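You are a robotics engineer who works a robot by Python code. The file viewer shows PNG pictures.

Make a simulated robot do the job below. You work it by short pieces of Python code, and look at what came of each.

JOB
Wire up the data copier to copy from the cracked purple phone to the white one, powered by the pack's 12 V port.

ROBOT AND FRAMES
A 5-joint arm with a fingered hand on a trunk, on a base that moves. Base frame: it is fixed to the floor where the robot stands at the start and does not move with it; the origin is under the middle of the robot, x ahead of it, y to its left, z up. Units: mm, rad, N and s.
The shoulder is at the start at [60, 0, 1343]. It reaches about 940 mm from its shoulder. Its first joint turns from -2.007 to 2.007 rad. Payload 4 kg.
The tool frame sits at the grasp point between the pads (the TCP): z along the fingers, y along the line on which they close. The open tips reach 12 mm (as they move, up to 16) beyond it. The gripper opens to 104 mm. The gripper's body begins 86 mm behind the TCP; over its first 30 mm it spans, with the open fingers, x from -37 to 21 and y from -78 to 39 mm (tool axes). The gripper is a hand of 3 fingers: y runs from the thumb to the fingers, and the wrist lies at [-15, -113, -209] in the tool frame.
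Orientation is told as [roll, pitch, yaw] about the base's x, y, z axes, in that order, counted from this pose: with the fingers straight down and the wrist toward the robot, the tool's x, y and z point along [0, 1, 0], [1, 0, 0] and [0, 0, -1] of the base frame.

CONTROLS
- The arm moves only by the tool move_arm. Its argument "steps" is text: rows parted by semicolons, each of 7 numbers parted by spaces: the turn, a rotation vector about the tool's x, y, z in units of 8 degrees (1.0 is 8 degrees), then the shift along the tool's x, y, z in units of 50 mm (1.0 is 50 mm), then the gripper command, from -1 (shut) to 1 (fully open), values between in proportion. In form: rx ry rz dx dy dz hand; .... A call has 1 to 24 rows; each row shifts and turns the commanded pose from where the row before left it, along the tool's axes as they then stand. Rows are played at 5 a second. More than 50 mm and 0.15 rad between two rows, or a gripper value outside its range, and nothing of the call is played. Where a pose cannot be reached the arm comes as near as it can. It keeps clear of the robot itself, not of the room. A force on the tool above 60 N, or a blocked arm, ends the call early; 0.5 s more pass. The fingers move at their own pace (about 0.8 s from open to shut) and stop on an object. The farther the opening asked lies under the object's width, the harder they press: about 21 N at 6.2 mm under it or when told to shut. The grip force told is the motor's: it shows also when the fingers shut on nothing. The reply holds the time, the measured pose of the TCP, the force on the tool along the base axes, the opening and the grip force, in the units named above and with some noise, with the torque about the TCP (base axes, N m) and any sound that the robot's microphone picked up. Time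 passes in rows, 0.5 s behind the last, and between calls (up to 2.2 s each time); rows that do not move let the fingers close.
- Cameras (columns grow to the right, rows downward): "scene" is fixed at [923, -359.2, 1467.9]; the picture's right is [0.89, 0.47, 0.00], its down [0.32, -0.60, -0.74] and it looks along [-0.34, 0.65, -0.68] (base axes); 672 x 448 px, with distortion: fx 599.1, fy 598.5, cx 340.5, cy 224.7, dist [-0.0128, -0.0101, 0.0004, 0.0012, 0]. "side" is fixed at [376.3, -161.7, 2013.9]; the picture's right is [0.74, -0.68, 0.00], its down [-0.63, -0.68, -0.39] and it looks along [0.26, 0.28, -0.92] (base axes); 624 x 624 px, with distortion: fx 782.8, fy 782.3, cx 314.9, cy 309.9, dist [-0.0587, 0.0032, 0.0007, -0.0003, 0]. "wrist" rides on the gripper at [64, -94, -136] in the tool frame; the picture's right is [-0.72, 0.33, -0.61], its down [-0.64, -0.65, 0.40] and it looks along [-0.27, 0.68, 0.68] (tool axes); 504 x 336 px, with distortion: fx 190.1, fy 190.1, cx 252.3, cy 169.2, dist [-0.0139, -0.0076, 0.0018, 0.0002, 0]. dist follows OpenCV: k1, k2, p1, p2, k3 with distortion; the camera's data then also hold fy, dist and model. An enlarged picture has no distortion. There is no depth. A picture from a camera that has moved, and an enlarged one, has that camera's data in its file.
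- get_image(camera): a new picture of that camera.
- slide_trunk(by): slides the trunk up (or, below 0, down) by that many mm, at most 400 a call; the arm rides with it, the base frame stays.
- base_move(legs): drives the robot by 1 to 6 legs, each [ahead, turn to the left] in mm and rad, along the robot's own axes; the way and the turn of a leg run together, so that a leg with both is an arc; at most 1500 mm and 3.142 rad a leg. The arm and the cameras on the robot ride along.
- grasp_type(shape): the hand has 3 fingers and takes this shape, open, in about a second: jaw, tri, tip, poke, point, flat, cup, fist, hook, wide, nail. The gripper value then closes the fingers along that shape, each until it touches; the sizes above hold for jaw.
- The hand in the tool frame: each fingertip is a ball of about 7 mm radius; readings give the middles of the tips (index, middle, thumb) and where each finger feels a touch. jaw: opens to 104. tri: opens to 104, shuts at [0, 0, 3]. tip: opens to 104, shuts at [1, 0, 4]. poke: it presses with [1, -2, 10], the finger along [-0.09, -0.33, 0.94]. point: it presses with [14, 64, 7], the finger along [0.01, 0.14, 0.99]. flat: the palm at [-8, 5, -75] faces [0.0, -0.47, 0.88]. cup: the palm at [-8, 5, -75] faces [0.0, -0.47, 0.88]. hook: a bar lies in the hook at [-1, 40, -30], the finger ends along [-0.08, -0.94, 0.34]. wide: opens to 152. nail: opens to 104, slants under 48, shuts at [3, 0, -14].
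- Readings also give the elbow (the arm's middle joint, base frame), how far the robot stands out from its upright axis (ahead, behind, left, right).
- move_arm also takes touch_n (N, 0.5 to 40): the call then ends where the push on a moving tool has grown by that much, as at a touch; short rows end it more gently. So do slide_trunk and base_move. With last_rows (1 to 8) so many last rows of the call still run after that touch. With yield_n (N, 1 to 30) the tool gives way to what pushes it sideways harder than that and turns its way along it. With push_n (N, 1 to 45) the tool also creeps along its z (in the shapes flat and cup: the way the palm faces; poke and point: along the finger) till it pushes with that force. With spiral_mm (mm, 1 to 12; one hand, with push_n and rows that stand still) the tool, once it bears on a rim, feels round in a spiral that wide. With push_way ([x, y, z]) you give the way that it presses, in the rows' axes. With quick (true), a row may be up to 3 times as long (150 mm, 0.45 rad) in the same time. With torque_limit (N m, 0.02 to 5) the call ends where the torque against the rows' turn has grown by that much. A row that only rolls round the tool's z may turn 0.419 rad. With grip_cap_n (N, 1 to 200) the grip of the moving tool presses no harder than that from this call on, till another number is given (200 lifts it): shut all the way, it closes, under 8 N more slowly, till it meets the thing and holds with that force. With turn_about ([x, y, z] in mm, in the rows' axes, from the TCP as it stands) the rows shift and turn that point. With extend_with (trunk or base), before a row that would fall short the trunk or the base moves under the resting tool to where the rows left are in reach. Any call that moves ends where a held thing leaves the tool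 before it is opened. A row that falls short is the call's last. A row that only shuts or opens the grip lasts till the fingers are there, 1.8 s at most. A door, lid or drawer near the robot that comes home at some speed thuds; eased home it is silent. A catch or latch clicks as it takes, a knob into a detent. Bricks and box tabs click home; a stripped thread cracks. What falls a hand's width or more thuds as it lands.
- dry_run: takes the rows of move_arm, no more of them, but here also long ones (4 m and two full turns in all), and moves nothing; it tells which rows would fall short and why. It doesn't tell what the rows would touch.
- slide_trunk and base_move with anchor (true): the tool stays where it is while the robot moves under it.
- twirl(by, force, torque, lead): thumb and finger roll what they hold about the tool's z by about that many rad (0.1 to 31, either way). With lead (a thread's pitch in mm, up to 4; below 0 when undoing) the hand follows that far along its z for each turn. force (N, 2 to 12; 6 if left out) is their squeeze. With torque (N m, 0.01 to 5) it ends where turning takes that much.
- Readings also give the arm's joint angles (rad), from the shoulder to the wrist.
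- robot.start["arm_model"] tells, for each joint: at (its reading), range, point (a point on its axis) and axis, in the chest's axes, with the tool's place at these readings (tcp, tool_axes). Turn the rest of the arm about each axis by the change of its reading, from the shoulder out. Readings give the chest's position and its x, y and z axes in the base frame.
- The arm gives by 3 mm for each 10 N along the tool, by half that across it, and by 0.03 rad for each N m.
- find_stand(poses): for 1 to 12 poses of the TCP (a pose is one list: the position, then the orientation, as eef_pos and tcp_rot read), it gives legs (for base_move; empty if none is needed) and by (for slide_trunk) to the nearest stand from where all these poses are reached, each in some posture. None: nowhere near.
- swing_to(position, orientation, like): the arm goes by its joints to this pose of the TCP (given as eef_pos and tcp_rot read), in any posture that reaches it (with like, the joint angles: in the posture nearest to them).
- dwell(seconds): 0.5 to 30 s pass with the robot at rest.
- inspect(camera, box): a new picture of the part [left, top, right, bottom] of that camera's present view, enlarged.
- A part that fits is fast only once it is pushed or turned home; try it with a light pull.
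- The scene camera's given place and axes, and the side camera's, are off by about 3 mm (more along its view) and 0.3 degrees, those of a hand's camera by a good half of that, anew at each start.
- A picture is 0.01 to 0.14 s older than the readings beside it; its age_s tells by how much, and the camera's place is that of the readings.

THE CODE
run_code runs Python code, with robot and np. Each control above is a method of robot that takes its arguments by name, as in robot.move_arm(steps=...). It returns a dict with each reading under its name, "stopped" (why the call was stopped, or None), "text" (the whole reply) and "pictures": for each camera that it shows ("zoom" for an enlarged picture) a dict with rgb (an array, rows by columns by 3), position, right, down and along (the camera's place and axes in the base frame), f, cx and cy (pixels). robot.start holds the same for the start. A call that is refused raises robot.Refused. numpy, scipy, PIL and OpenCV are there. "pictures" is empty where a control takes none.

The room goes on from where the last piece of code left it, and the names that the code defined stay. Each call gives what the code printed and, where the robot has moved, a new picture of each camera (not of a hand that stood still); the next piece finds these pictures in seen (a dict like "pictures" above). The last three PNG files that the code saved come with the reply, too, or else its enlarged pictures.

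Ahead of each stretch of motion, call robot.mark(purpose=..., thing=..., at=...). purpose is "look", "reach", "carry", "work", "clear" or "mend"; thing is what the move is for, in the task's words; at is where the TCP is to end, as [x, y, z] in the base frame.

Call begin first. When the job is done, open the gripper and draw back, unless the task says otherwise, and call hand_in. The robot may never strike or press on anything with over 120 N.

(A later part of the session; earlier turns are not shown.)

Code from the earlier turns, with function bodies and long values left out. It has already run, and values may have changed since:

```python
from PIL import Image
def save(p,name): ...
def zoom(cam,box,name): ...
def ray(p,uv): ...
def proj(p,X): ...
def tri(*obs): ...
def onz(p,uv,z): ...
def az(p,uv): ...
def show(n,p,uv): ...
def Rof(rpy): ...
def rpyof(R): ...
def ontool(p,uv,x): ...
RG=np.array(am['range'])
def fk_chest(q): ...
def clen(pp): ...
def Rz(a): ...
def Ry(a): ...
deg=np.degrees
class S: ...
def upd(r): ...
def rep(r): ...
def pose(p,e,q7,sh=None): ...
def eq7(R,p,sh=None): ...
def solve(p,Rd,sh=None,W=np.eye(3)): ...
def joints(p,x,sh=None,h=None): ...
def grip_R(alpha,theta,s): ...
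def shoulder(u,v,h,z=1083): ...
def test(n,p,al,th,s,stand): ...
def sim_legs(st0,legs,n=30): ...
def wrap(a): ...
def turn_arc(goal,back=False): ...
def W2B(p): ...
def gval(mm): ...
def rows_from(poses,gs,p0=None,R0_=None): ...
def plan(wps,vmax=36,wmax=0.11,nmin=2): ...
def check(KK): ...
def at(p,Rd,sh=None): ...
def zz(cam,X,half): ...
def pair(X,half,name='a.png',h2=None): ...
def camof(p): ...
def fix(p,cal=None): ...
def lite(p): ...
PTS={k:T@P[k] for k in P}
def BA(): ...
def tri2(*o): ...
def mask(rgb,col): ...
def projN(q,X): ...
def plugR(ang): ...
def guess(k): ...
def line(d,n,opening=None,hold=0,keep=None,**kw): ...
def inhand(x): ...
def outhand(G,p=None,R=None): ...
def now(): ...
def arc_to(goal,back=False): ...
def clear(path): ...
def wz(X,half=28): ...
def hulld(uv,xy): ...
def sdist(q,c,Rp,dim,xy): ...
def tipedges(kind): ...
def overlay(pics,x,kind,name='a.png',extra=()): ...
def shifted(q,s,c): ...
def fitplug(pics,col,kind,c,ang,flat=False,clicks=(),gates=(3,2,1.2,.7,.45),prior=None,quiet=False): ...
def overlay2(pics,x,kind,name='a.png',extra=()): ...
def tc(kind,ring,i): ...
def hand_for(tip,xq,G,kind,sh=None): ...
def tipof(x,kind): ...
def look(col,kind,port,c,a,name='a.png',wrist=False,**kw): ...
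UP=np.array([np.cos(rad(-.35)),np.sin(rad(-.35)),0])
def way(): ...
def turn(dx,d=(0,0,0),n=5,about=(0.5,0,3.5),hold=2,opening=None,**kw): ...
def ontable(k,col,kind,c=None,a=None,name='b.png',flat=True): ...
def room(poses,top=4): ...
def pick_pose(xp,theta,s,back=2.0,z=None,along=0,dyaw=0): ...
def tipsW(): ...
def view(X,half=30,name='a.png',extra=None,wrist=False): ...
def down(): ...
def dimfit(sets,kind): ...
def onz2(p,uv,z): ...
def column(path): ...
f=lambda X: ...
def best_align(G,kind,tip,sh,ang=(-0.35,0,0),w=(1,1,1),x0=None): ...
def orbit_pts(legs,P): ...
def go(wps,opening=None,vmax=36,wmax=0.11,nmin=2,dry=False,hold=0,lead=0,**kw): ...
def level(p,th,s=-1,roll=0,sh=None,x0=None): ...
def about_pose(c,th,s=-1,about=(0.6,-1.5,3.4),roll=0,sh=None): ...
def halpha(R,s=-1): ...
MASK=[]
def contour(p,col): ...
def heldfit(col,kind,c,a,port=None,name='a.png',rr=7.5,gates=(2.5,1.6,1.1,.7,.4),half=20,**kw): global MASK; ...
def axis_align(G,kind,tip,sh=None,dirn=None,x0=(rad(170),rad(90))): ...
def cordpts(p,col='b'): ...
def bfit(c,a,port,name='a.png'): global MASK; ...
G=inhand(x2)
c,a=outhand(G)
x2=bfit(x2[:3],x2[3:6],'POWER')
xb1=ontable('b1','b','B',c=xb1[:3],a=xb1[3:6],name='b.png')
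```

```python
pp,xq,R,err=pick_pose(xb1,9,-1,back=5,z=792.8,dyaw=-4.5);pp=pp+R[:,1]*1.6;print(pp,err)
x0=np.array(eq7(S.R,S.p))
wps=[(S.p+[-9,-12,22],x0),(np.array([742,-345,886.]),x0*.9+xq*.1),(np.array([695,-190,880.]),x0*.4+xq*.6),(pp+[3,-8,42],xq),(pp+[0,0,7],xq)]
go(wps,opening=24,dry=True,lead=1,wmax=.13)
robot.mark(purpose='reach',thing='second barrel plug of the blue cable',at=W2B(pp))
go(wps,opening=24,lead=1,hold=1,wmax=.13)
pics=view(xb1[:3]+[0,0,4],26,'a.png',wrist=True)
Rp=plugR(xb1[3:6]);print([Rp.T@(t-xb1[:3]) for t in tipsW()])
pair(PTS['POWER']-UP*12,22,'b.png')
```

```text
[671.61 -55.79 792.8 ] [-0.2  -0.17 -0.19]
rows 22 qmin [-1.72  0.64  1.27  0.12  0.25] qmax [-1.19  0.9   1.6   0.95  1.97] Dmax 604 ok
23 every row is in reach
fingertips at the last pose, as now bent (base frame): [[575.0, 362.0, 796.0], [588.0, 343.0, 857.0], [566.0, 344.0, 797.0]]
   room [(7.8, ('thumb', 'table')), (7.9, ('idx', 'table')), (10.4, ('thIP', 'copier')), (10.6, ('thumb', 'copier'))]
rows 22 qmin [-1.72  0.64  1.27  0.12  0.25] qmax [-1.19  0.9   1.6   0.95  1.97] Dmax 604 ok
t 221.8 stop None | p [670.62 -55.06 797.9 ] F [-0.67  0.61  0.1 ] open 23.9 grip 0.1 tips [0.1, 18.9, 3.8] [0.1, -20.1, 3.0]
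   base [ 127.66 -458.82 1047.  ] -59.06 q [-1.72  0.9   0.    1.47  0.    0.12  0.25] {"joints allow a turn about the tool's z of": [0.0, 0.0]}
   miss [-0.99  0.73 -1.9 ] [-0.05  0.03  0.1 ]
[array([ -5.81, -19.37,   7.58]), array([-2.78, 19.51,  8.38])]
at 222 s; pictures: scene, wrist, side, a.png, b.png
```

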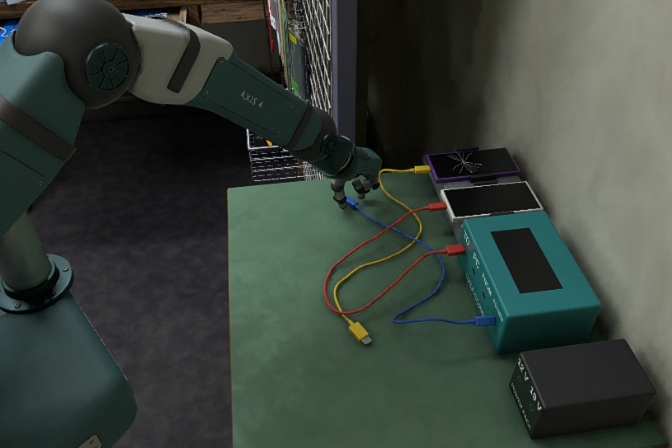

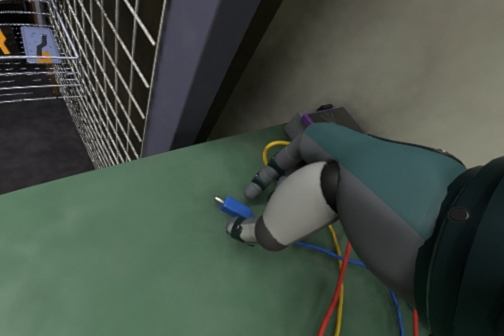

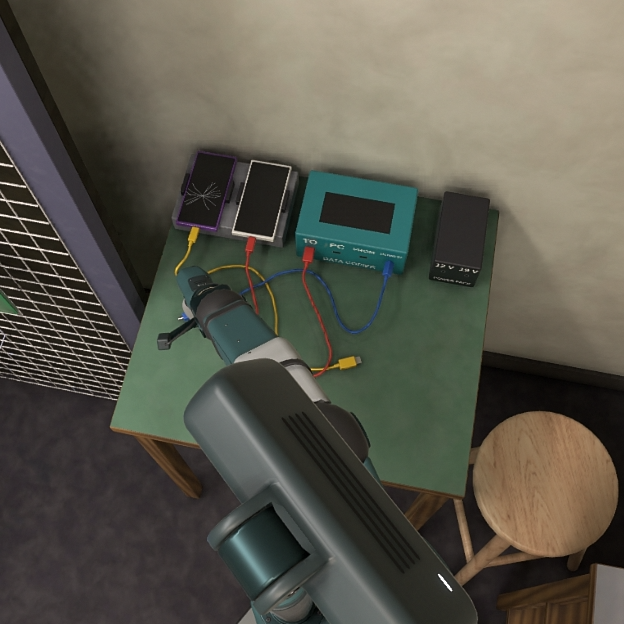

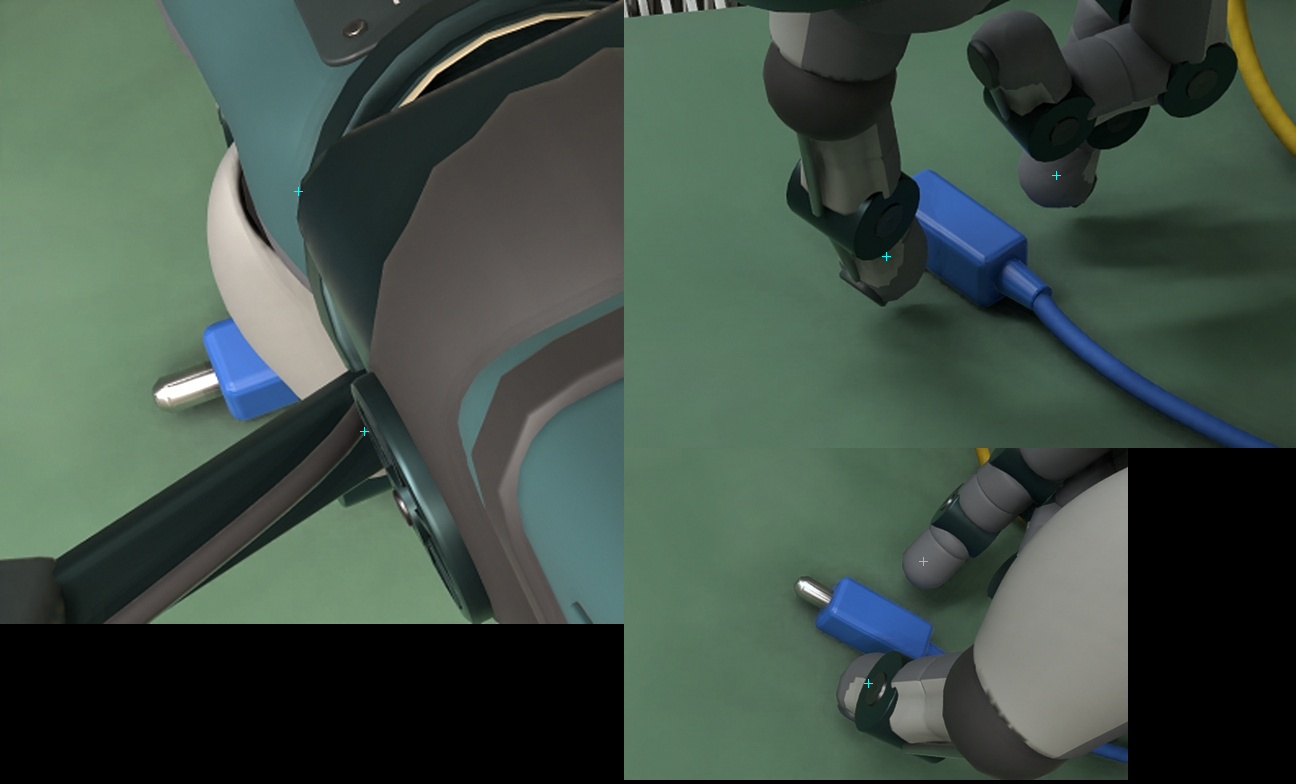

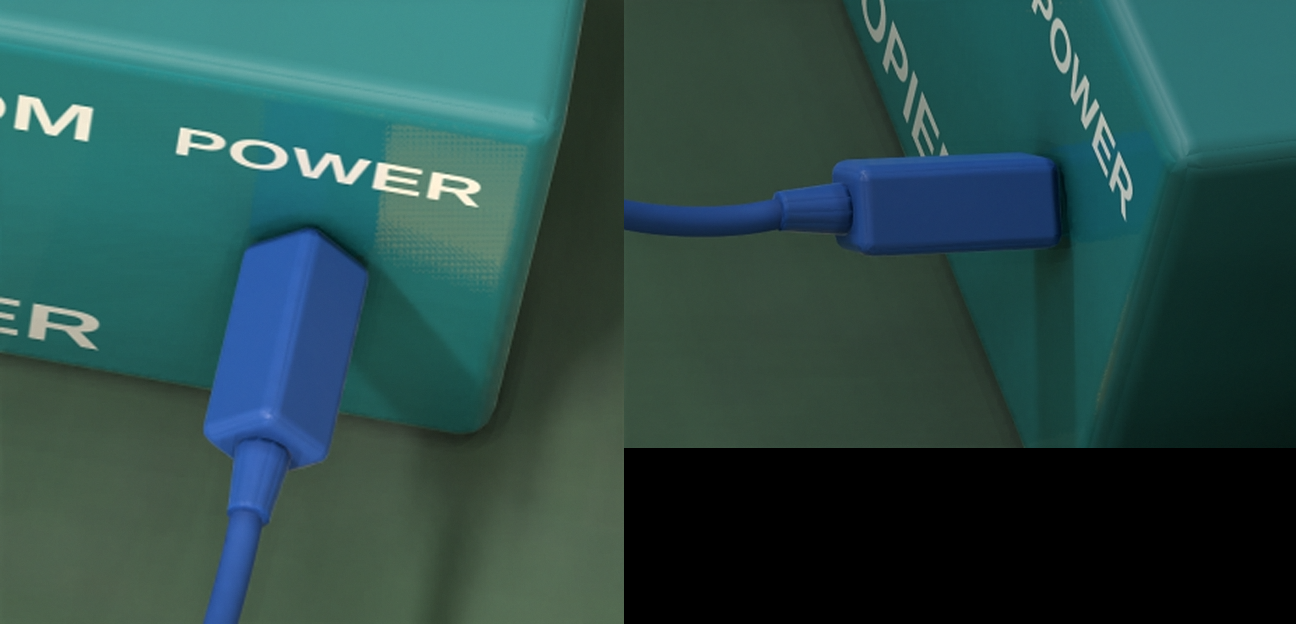

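```python
line(Rp@np.array([-0.3,-0.3,-6.0]),2,hold=2,push_n=1.5,push_way=down())
line((0,0,0),1,opening=0,hold=3,grip_cap_n=24)
x1=heldfit('b','B',xb1[:3],xb1[3:6],prior=lambda x_:np.r_[(x_[2]-786.5)*2,x_[4]*.5,x_[5]*.3])
G=inhand(x1)
p,xq,R,e=axis_align(G,'B',PTS['12V']-UP*35);print(p,deg(xq),outhand(G,p,R)[1])
pe,xe,Re,e=axis_align(G,'B',PTS['12V']+UP*9);room([(pe,Re)])
x0=np.array(eq7(S.R,S.p))
w1=[(S.p+[-14,0,20],x0),(np.array([560,-70,838.]),x0*.8+xq*.2),(np.array([490,-150,840.]),x0*.6+xq*.4),(np.array([485,-290,840.]),x0*.4+xq*.6)]
go(w1,dry=True,vmax=30)
print(RG)
```

```text
t 222.8 stop None | p [669.09 -56.79 792.8 ] F [-1.03  1.13  3.3 ] open 23.9 grip 0.0 tips [0.1, 18.9, 3.8] [0.1, -20.1, 3.0]
   base [ 127.4 -459.  1047. ] -59.06 q [-1.72  0.91  0.    1.46  0.    0.11  0.25] {'mean force': [-0.37, -0.19, 1.9], 'touch': [[-5.1, 19.6, 12.4], None, [-6.3, -22.2, 10.9]], "joints allow a turn about the tool's z of": [0.0, 0.0]}
   went [-1.53 -1.73 -5.1 ]
t 224.1 stop None | p [668.93 -56.67 792.3 ] F [-1.08 -0.45  1.8 ] open 7.7 grip 21.1 tips [1.6, 8.0, 4.1] [-0.3, -12.4, 1.7]
   base [ 127.38 -458.86 1047.  ] -59.06 q [-1.72  0.91  0.    1.46  0.    0.1   0.25] {'mean force': [-0.36, -0.1, 2.42], 'touch': [[2.1, 5.2, 3.2], None, [-0.4, -7.7, 2.4]], "joints allow a turn about the tool's z of": [0.0, 0.0]}
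   went [-0.16  0.12 -0.5 ]
c [666.63 -51.5  786.58] yaw/pitch/roll [126.83  -0.97   5.26] wrist shift [1.4  0.05] n [122, 85, 113] rms 0.15
balls in plug [array([-4.57, -6.78,  2.46]), array([-3.76, 13.83,  2.69])] hand alpha 118.2
[ 746.43 -461.52  830.99] [177.51 104.92] [np.float64(-0.3500000000039571), np.float64(-6.2338871756684926e-12), np.float64(43.161420880252464)]
   room [(6.0, ('thIP', 'pack')), (7.1, ('thumb', 'pack')), (13.0, ('idx', 'pack')), (24.6, ('thMCP', 'pack'))]
rows 15 qmin [-1.82  0.27  1.5   0.11  0.25] qmax [-1.53  0.87  2.39  0.19  1.2 ] Dmax 560 ok
15 would fall short: row 5, 6 (row 5: the arm would meet the robot's body; short by 8.0 mm and 0.035 rad; another posture of the arm reaches the last pose; with extend_with the robot looks for a place from which the rows are in reach)
fingertips at the last pose, as now bent (base frame): [[569.0, 59.0, 831.0], [586.0, 33.0, 879.0], [553.0, 55.0, 842.0]]
   room [(26.6, ('idx', 'table')), (26.9, ('thumb', 'table')), (44.8, ('thIP', 'table')), (56.5, ('midPIP', 'table'))]
[[-1.95  1.95]
 [-0.31  2.71]
 [ 0.    0.  ]
 [ 0.03  2.57]
 [ 0.    0.  ]
 [-2.01  2.01]
 [-3.    3.  ]]
at 224 s; pictures: scene, wrist, side, a.png
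```

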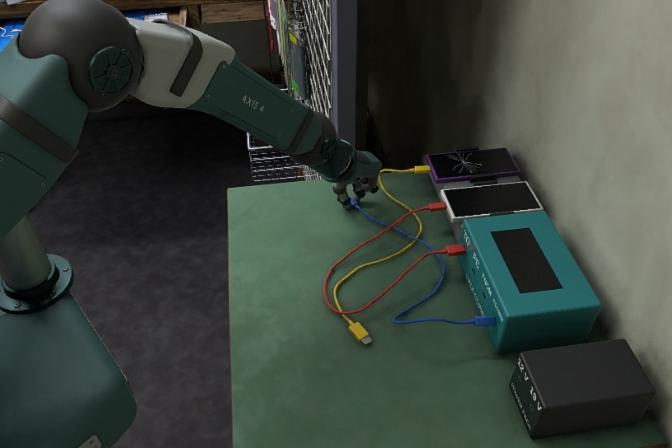

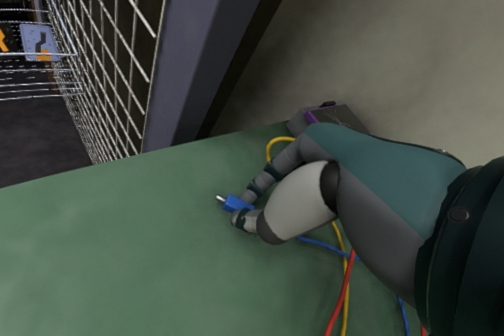

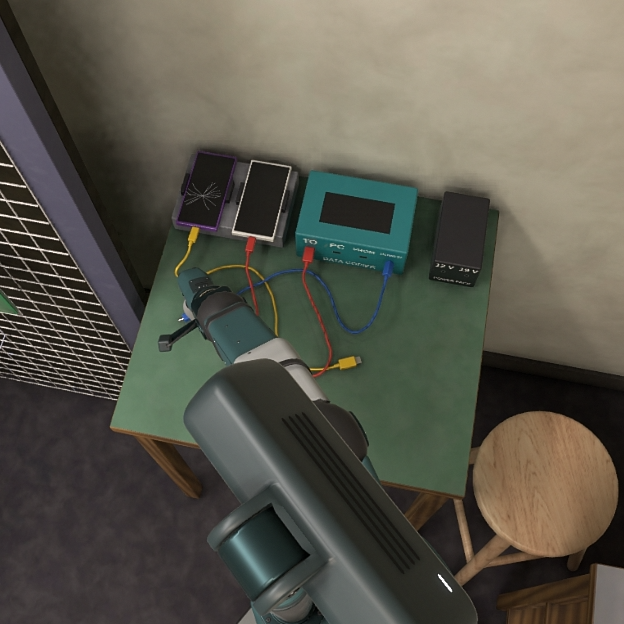

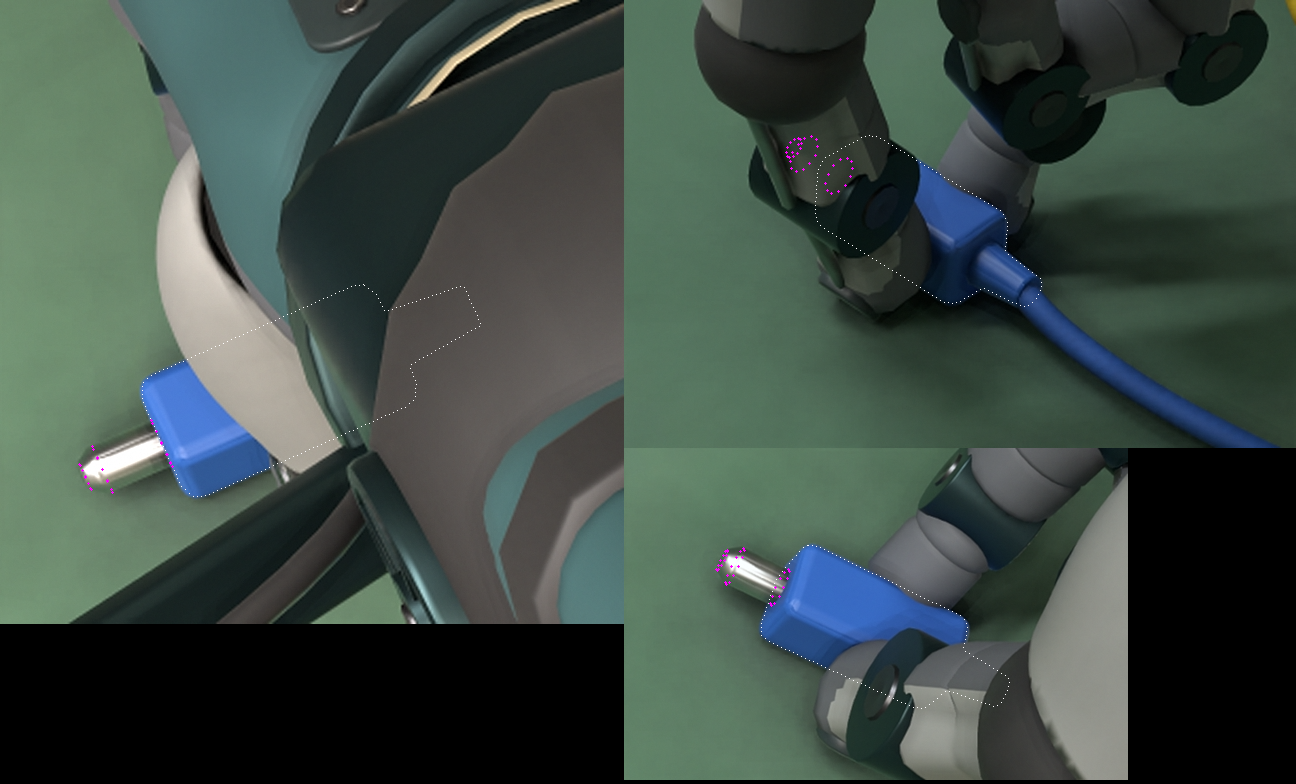

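```python
w1=[(S.p+[-12,-6,20],x0),(np.array([570,-135,835.]),x0*.8+xq*.2),(np.array([500,-215,838.]),x0*.6+xq*.4),(np.array([490,-330,838.]),x0*.35+xq*.65)]
KK=go(w1,dry=True,vmax=30)
```

```text
rows 16 qmin [-1.73  0.25  1.5   0.09  0.25] qmax [-1.43  0.87  2.43  0.2   1.28] Dmax 558 ok
16 every row is in reach
fingertips at the last pose, as now bent (base frame): [[597.0, 29.0, 829.0], [611.0, 1.0, 878.0], [581.0, 28.0, 841.0]]
   room [(26.2, ('idx', 'table')), (26.5, ('thumb', 'table')), (44.3, ('thIP', 'table')), (53.5, ('midPIP', 'table'))]
at 224 s; pictures: scene, wrist, side
```

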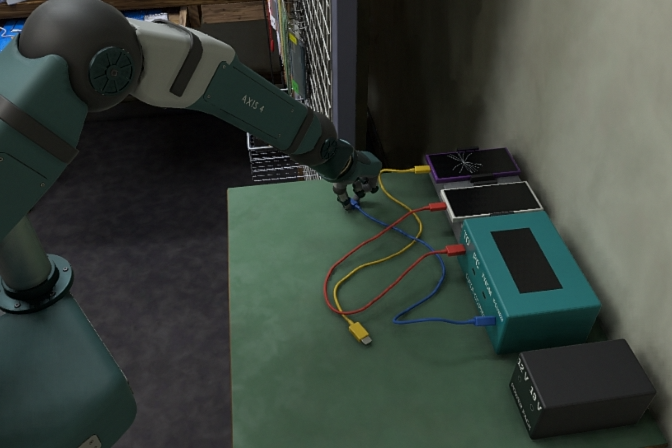

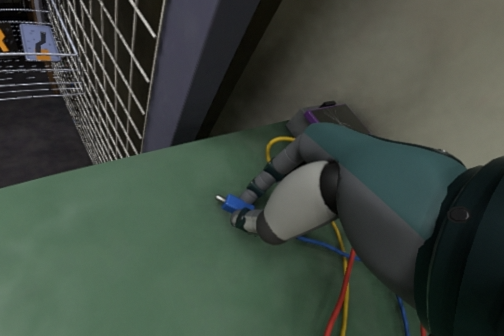

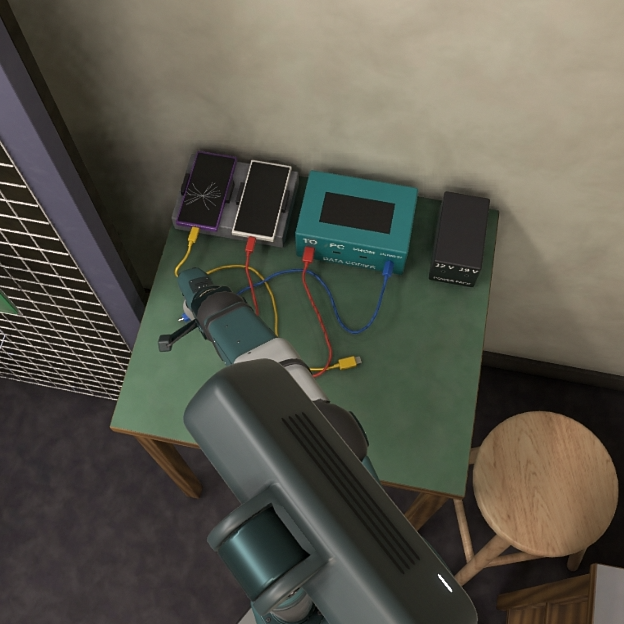

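```python
w1=[(S.p+[-10,-5,10],x0),(np.array([570,-135,806.]),x0+[0,-.1]),(np.array([500,-220,806.]),x0+[0,-.15]),(np.array([490,-340,808.]),x0+[0.03,-.15])]
robot.mark(purpose='carry',thing='second barrel plug of the blue cable, round the red loop to 12 V',at=W2B(p))
go(w1,vmax=28)
Image.fromarray(robot.inspect(camera='scene',box=[230,160,590,400])['pictures']['zoom']['rgb']).resize((1344,896),Image.LANCZOS).save('a.png')
```

```text
rows 15 qmin [-1.74  0.33  1.51 -0.41  0.1 ] qmax [-1.46  0.87  2.59  0.1   0.25] Dmax 557 BAD
Traceback (most recent call last):
  File "code137", line 3, in <module>
    go(w1,vmax=28)
    ~~^^^^^^^^^^^^
  File "code99", line 8, in go
    assert ok and 'would fall short' not in t,t
           ^^^^^^^^^^^^^^^^^^^^^^^^^^^^^^^^^^
AssertionError: would fall short: row 15 (row 15: joint 3 at its end (1 is at the shoulder); short by 9.0 mm and 0.017 rad; the last pose is in reach with the trunk moved by 50.0 mm; with extend_with the robot looks for a place from which the rows are in reach)
fingertips at the last pose, as now bent (base frame): [[600.0, 26.0, 802.0], [606.0, 9.0, 856.0], [591.0, 8.0, 804.0]]
at 224 s; pictures: scene, wrist, side
```

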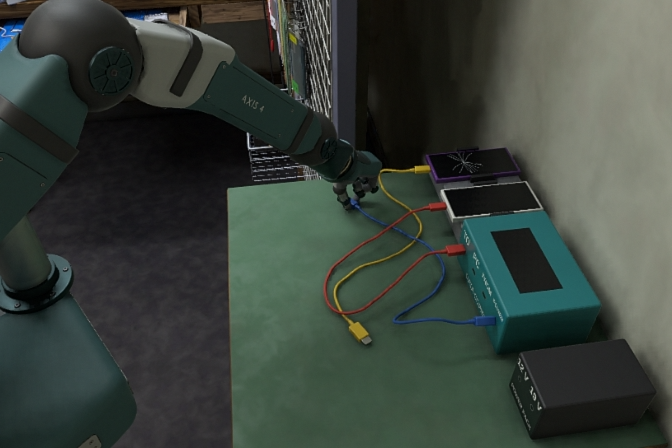

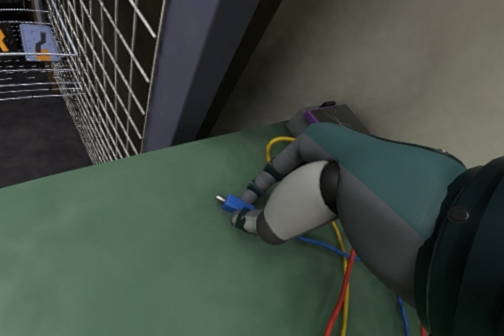

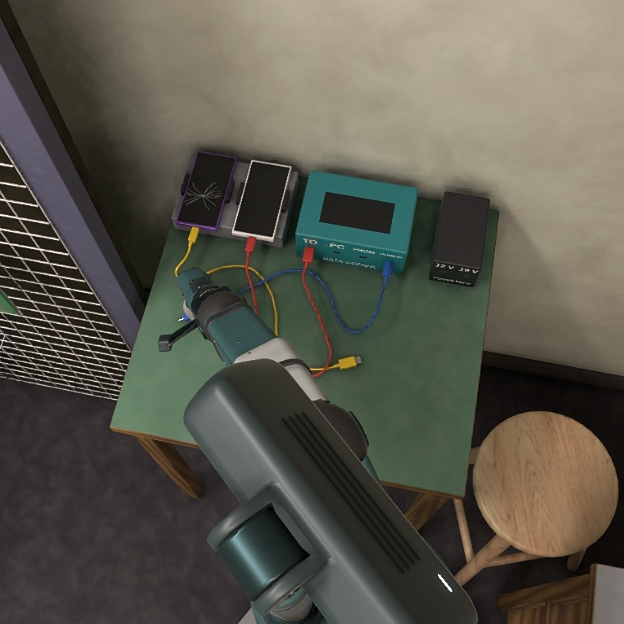

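```python
w1=[(S.p+[-10,-5,10],x0),(np.array([570,-138,806.]),x0+[0,-.1]),(np.array([503,-225,807.]),x0+[0.05,-.15]),(np.array([508,-345,810.]),x0+[0.15,-.1])]
go(w1,vmax=28)
Image.fromarray(robot.inspect(camera='scene',box=[230,160,590,400])['pictures']['zoom']['rgb']).resize((1344,896),Image.LANCZOS).save('a.png')
```

```text
rows 15 qmin [-1.73  0.34  1.51 -0.25  0.1 ] qmax [-1.42  0.87  2.47  0.1   0.25] Dmax 557 ok
t 227.8 stop None | p [ 510.52 -343.89  807.4 ] F [0.2 0.1 1. ] open 6.4 grip 20.8 tips [1.1, 9.1, 3.8] [1.5, -12.1, 2.3]
   base [ 127.6 -458.9 1047. ] -59.06 q [-1.42  0.35  0.    2.46  0.   -0.18  0.15] {'touch': [[0.9, 4.3, 4.0], None, [1.9, -6.8, 3.2]], "joints allow a turn about the tool's z of": [0.0, 0.0]}
   miss [ 2.52  1.11 -2.6 ] [-0.   -0.07  0.16]
at 228 s; pictures: scene, wrist, side, a.png
```

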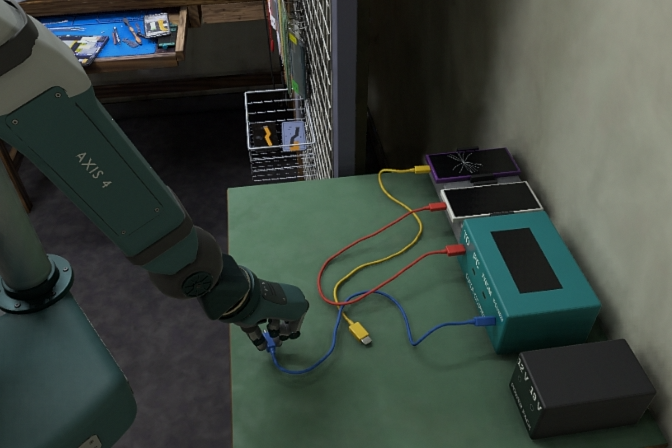

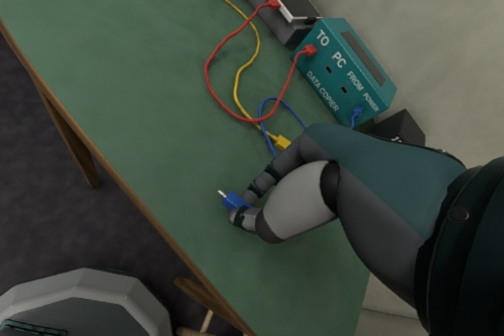

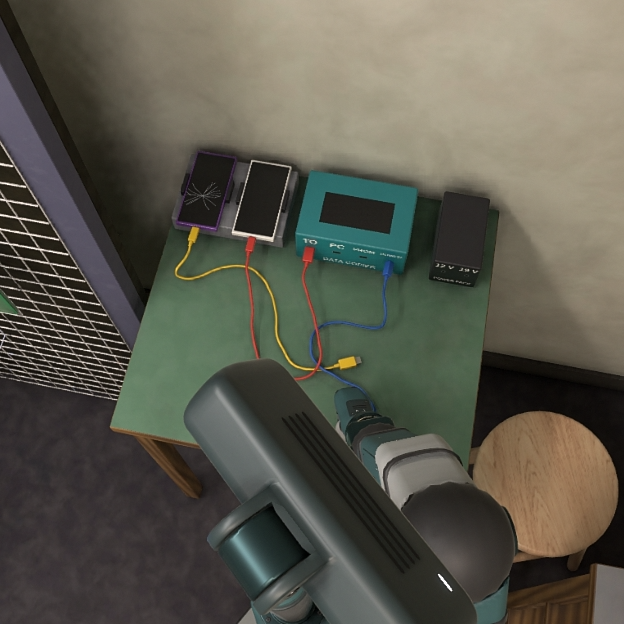

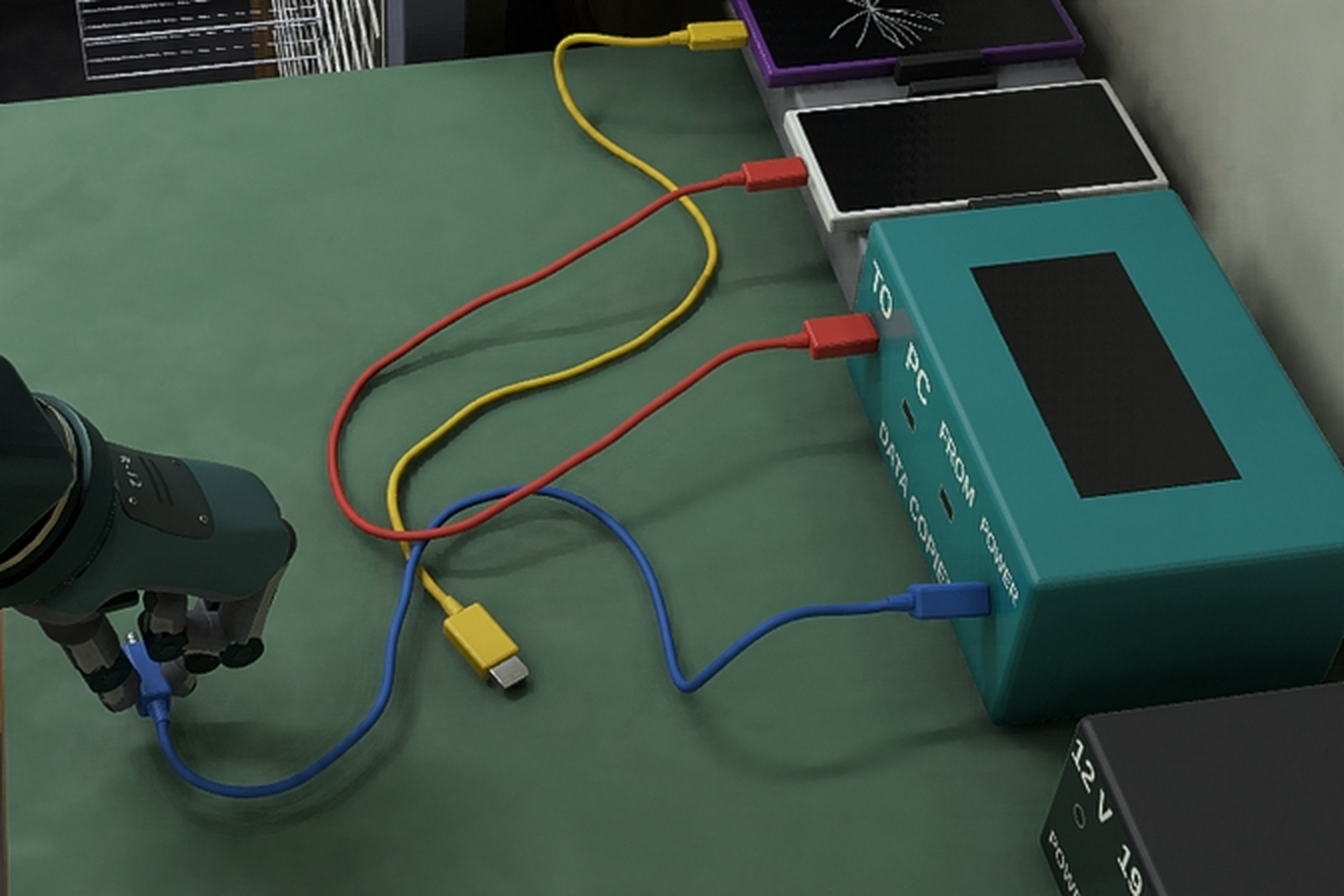

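```python
x0=np.array(eq7(S.R,S.p))
w2=[(np.array([535,-440,850.]),x0*.6+xq*.4),(np.array([605,-505,862.]),x0*.25+xq*.75),(np.array([695,-485,845.]),xq),(p,xq)]
go(w2,dry=True,vmax=28)
go(w2,vmax=28,hold=1)
c,a=outhand(G);print(c,a)
x1=bfit(c,a,'12V')
Image.fromarray(robot.inspect(camera='scene',box=[250,200,610,440])['pictures']['zoom']['rgb']).resize((1344,896),Image.LANCZOS).save('b.png')
```

```text
rows 24 qmin [-1.41  0.23  1.52 -0.17  0.18] qmax [-0.96  0.76  2.47  0.82  1.83] Dmax 556 ok
24 every row is in reach
fingertips at the last pose, as now bent (base frame): [[878.0, 66.0, 824.0], [879.0, 35.0, 880.0], [872.0, 81.0, 837.0]]
   room [(20.3, ('idx', 'table')), (26.8, ('thumb', 'table')), (45.8, ('midPIP', 'table')), (46.3, ('thIP', 'table'))]
rows 24 qmin [-1.41  0.23  1.52 -0.17  0.18] qmax [-0.96  0.76  2.47  0.82  1.83] Dmax 556 ok
t 233.8 stop None | p [ 748.   -463.43  829.4 ] F [-0.17 -0.74 -0.6 ] open 6.0 grip 20.8 tips [1.1, 9.1, 3.8] [2.8, -11.4, 1.8]
   base [ 127.74 -458.88 1047.  ] -59.06 q [-1.06  0.77  0.    1.5   0.    0.83  1.83] {'touch': [[0.9, 4.8, 3.4], None, [2.4, -6.9, 2.8]], "joints allow a turn about the tool's z of": [0.0, 0.0]}
   miss [ 1.57 -1.91 -1.59] [-0.1   0.16 -0.03]
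[ 753.62 -461.01  824.16] [np.float64(-0.37980881397335503), np.float64(-0.1636934772638957), np.float64(43.0596596246968)]
c [ 754.51 -460.25  825.09] yaw/pitch/roll [-11.31  -7.04  40.76] wrist shift [ 1.1  -1.31] n [122, 99] rms 0.13
cord px [] tip - port [-33.17  -5.27  -3.5 ]
at 234 s; pictures: scene, wrist, side, a.png, b.png
```

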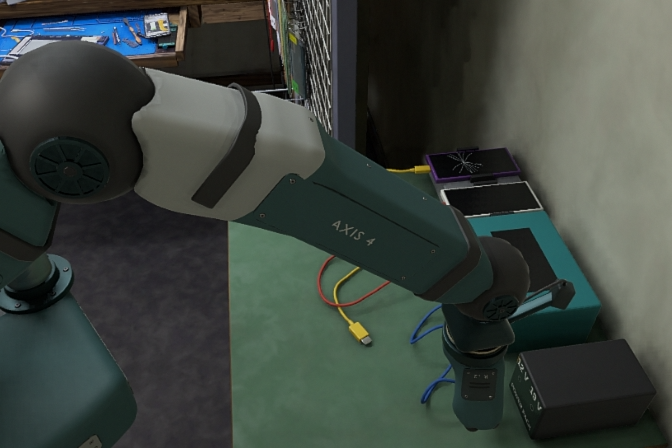

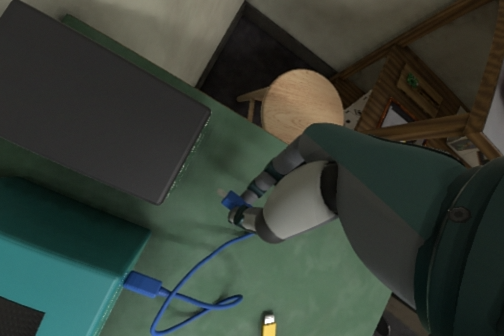

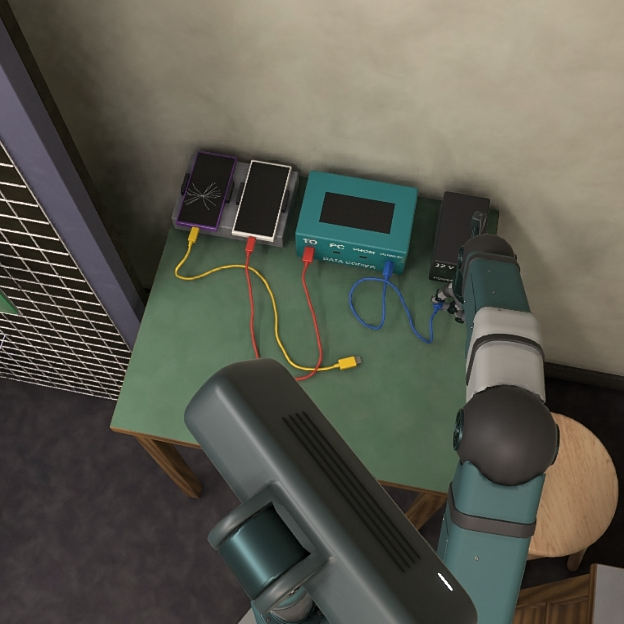

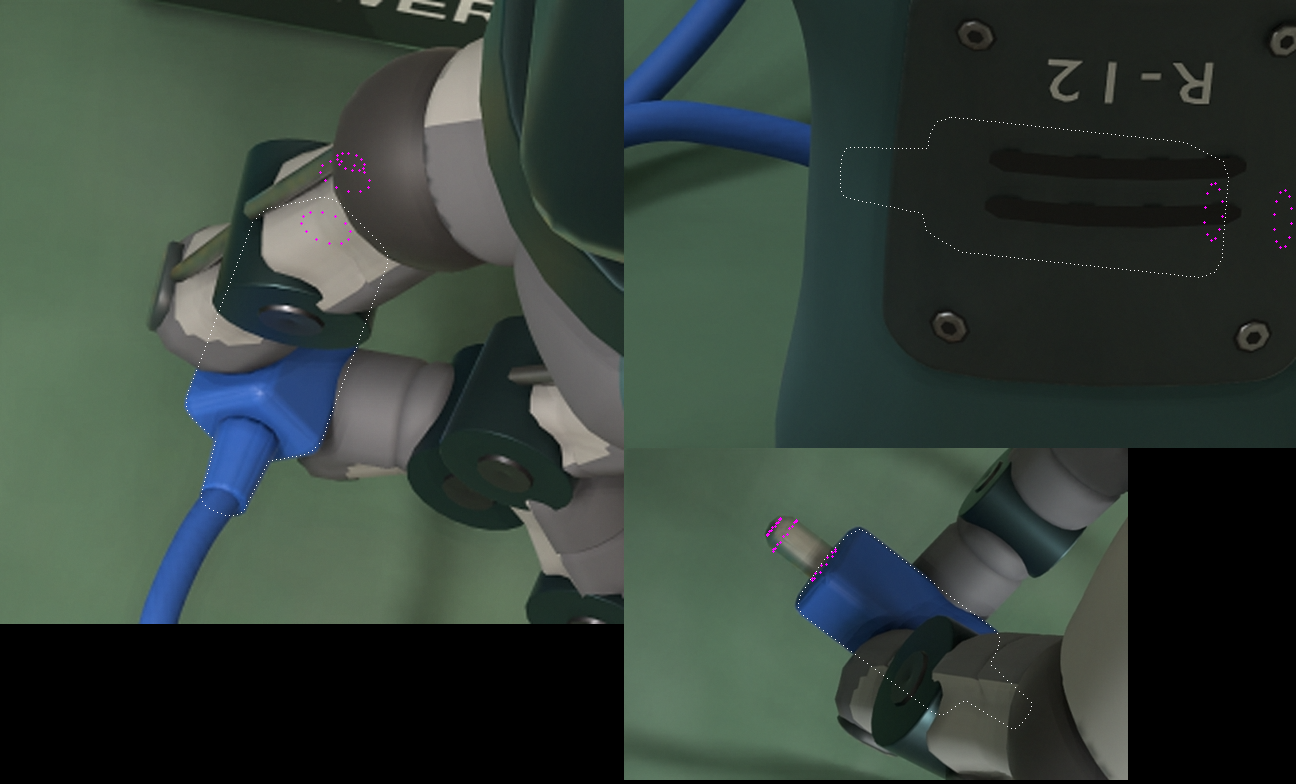

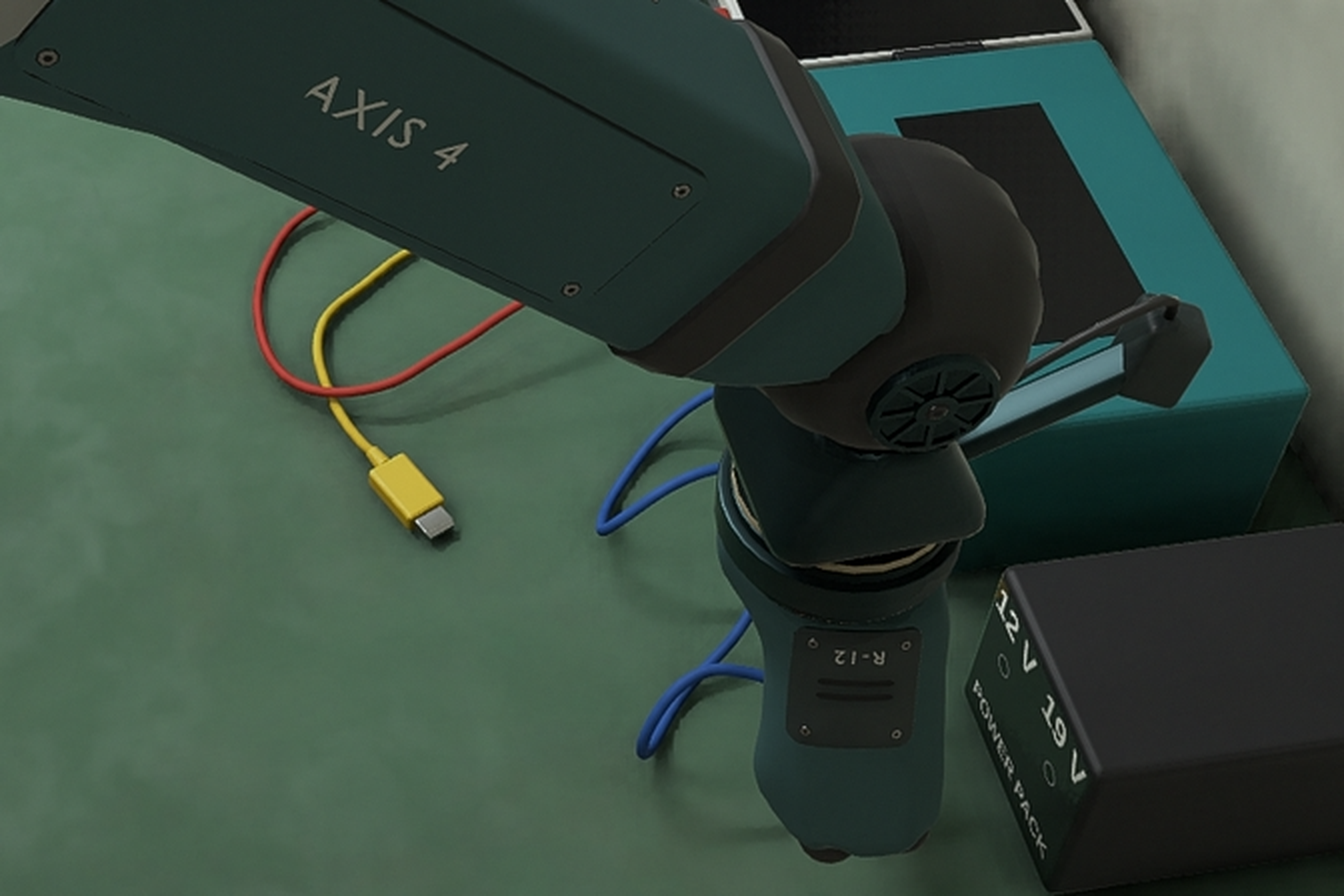

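```python
def cordtri(x1,name='a.png'):
    Rp=plugR([x1[3],x1[4],0]);ct=x1[:3]-Rp[:,0]*36
    a_,b_=pair(ct,16,name);ma,mb=cordpts(a_),cordpts(b_);qa,qb=fix(a_),fix(b_)
    def runs(m):
        i=np.flatnonzero(np.diff(np.r_[0,m.astype(int),0]));return [((s+e-1)/2,e-s) for s,e in zip(i[::2],i[1::2]) if e-s>15]
    ua=proj(qa,x1[:3]-Rp[:,0]*30);ub=proj(qb,x1[:3]-Rp[:,0]*30);A=[];B=[];last=ua[0]
    for y in range(int(ua[1]),min(623,int(ua[1])+170),2):
        rr=[r for r in runs(ma[y]) if r[1]<75 and abs(r[0]-last)<40]
        if rr: last=min(rr,key=lambda r:abs(r[0]-last))[0];A.append((last,y))
    last=ub[1]
    for x_ in range(min(671,int(ub[0])+20),max(0,int(ub[0])-190),-2):
        rr=[r for r in runs(mb[:,x_]) if 35<r[1]<65 and abs(r[0]-last)<60]
        if rr: last=min(rr,key=lambda r:abs(r[0]-last))[0];B.append((x_,last))
    B=np.array(B[::-1]);out=[]
    for uv in A[::6]:
        zs=np.arange(800,850,0.05);o,d=ray(qa,np.array(uv));P=o+d*((zs-o[2])/d[2])[:,None];U=projN(qb,P)
        e=np.abs(U[:,1]-np.interp(U[:,0],B[:,0],B[:,1],left=1e4,right=1e4));i=e.argmin()
        if e[i]<2: out.append(Rp.T@(P[i]-x1[:3]))
    out=np.array(out);print(out.round(1));return out
o=cordtri(x1)
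```

```text
[[-32.3   1.6   2.7]
 [-34.    1.8   2.8]
 [-35.6   1.9   2.8]
 [-37.2   1.9   2.9]
 [-38.9   1.9   3. ]
 [-40.4   1.9   3. ]
 [-41.9   1.8   2.9]
 [-43.5   1.5   3.2]
 [-44.9   1.3   3.2]
 [-46.4   0.9   3.3]]
at 234 s; pictures: a.png
```

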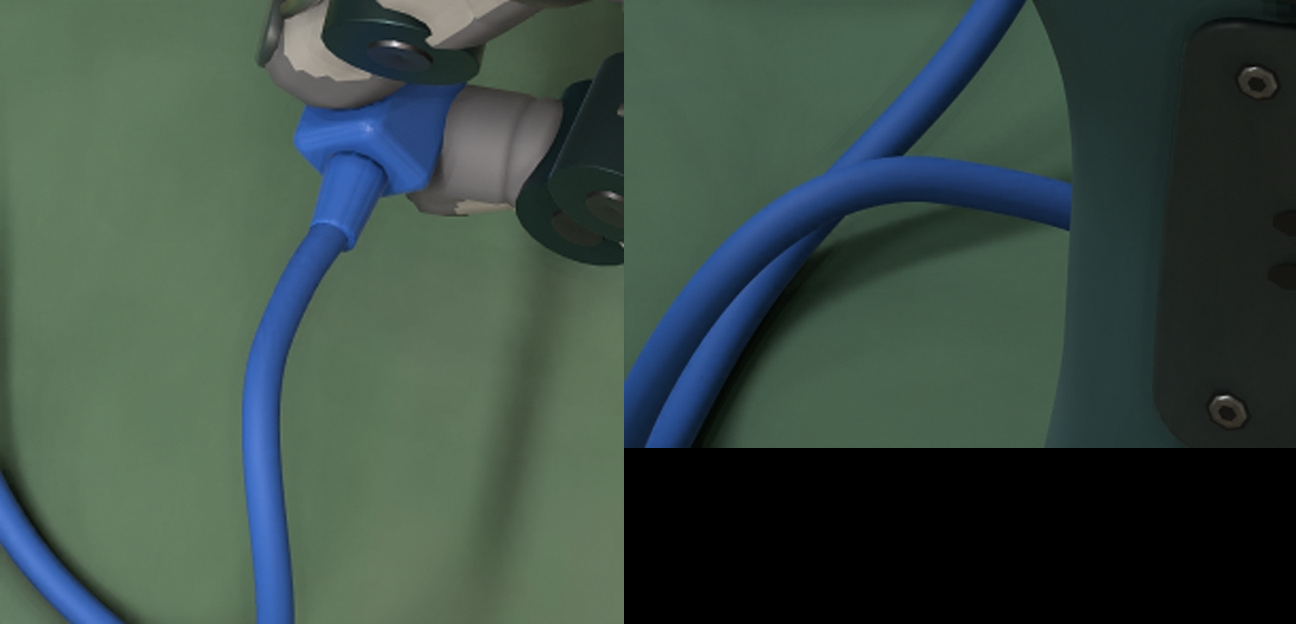

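```python
x1[2]+=1.1;x1[0]-=0.5;G=inhand(x1)
p,xq,R,e=axis_align(G,'B',PTS['12V']-UP*8,dirn=plugR([-2.8,-2,0])[:,0]);print(p-S.p,deg(xq),outhand(G,p,R)[1])
robot.mark(purpose='carry',thing='second barrel plug of the blue cable to 12 V',at=W2B(p))
go([(p,xq)],vmax=14,wmax=.07,hold=1)
c,a=outhand(G);print(c,a)
x1=bfit(c,a,'12V');o=cordtri(x1,'b.png')
```

```text
[25.37  1.13 -0.09] [172.65  95.97] [np.float64(-2.8000000000000136), np.float64(-2.0000000000000027), np.float64(40.85474786164384)]
rows 4 qmin [-1.06  0.77  1.46  0.75  1.68] qmax [-1.05  0.8   1.5   0.81  1.8 ] Dmax 567 ok
t 235.1 stop None | p [ 772.89 -462.01  830.3 ] F [ 0.23 -1.04  0.5 ] open 5.2 grip 20.9 tips [1.1, 9.1, 3.8] [1.9, -12.0, 3.0]
   base [ 127.6 -458.9 1047. ] -59.06 q [-1.06  0.8   0.    1.46  0.    0.76  1.68] {'touch': [[1.3, 4.6, 4.6], None, [2.0, -7.3, 3.3]], "joints allow a turn about the tool's z of": [0.0, -0.175]}
   miss [-0.48  0.29  0.99] [-0.11  0.04 -0.02]
[ 778.62 -458.    827.56] [np.float64(-2.8252549853544706), np.float64(-2.0343642996435727), np.float64(40.74400249308669)]
c [ 776.5  -456.19  830.06] yaw/pitch/roll [-1.7  -2.51 36.1 ] wrist shift [-1.7  -4.53] n [133, 93] rms 0.21
cord px [144. 202.] tip - port [-10.6    2.58   3.28]
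[[-29.2   1.5  -2.3]
 [-30.8   1.7  -2.1]
 [-32.3   1.8  -1.9]
 [-33.8   1.9  -2. ]
 [-35.2   2.   -2. ]
 [-36.7   2.   -1.9]
 [-38.2   1.8  -1.7]
 [-39.6   1.8  -1.8]
 [-41.    1.6  -1.8]
 [-42.3   1.3  -2. ]
 [-43.6   1.   -2.2]
 [-44.8   0.6  -2.5]
 [-46.    0.3  -2.8]]
at 235 s; pictures: scene, wrist, side, a.png, b.png
```

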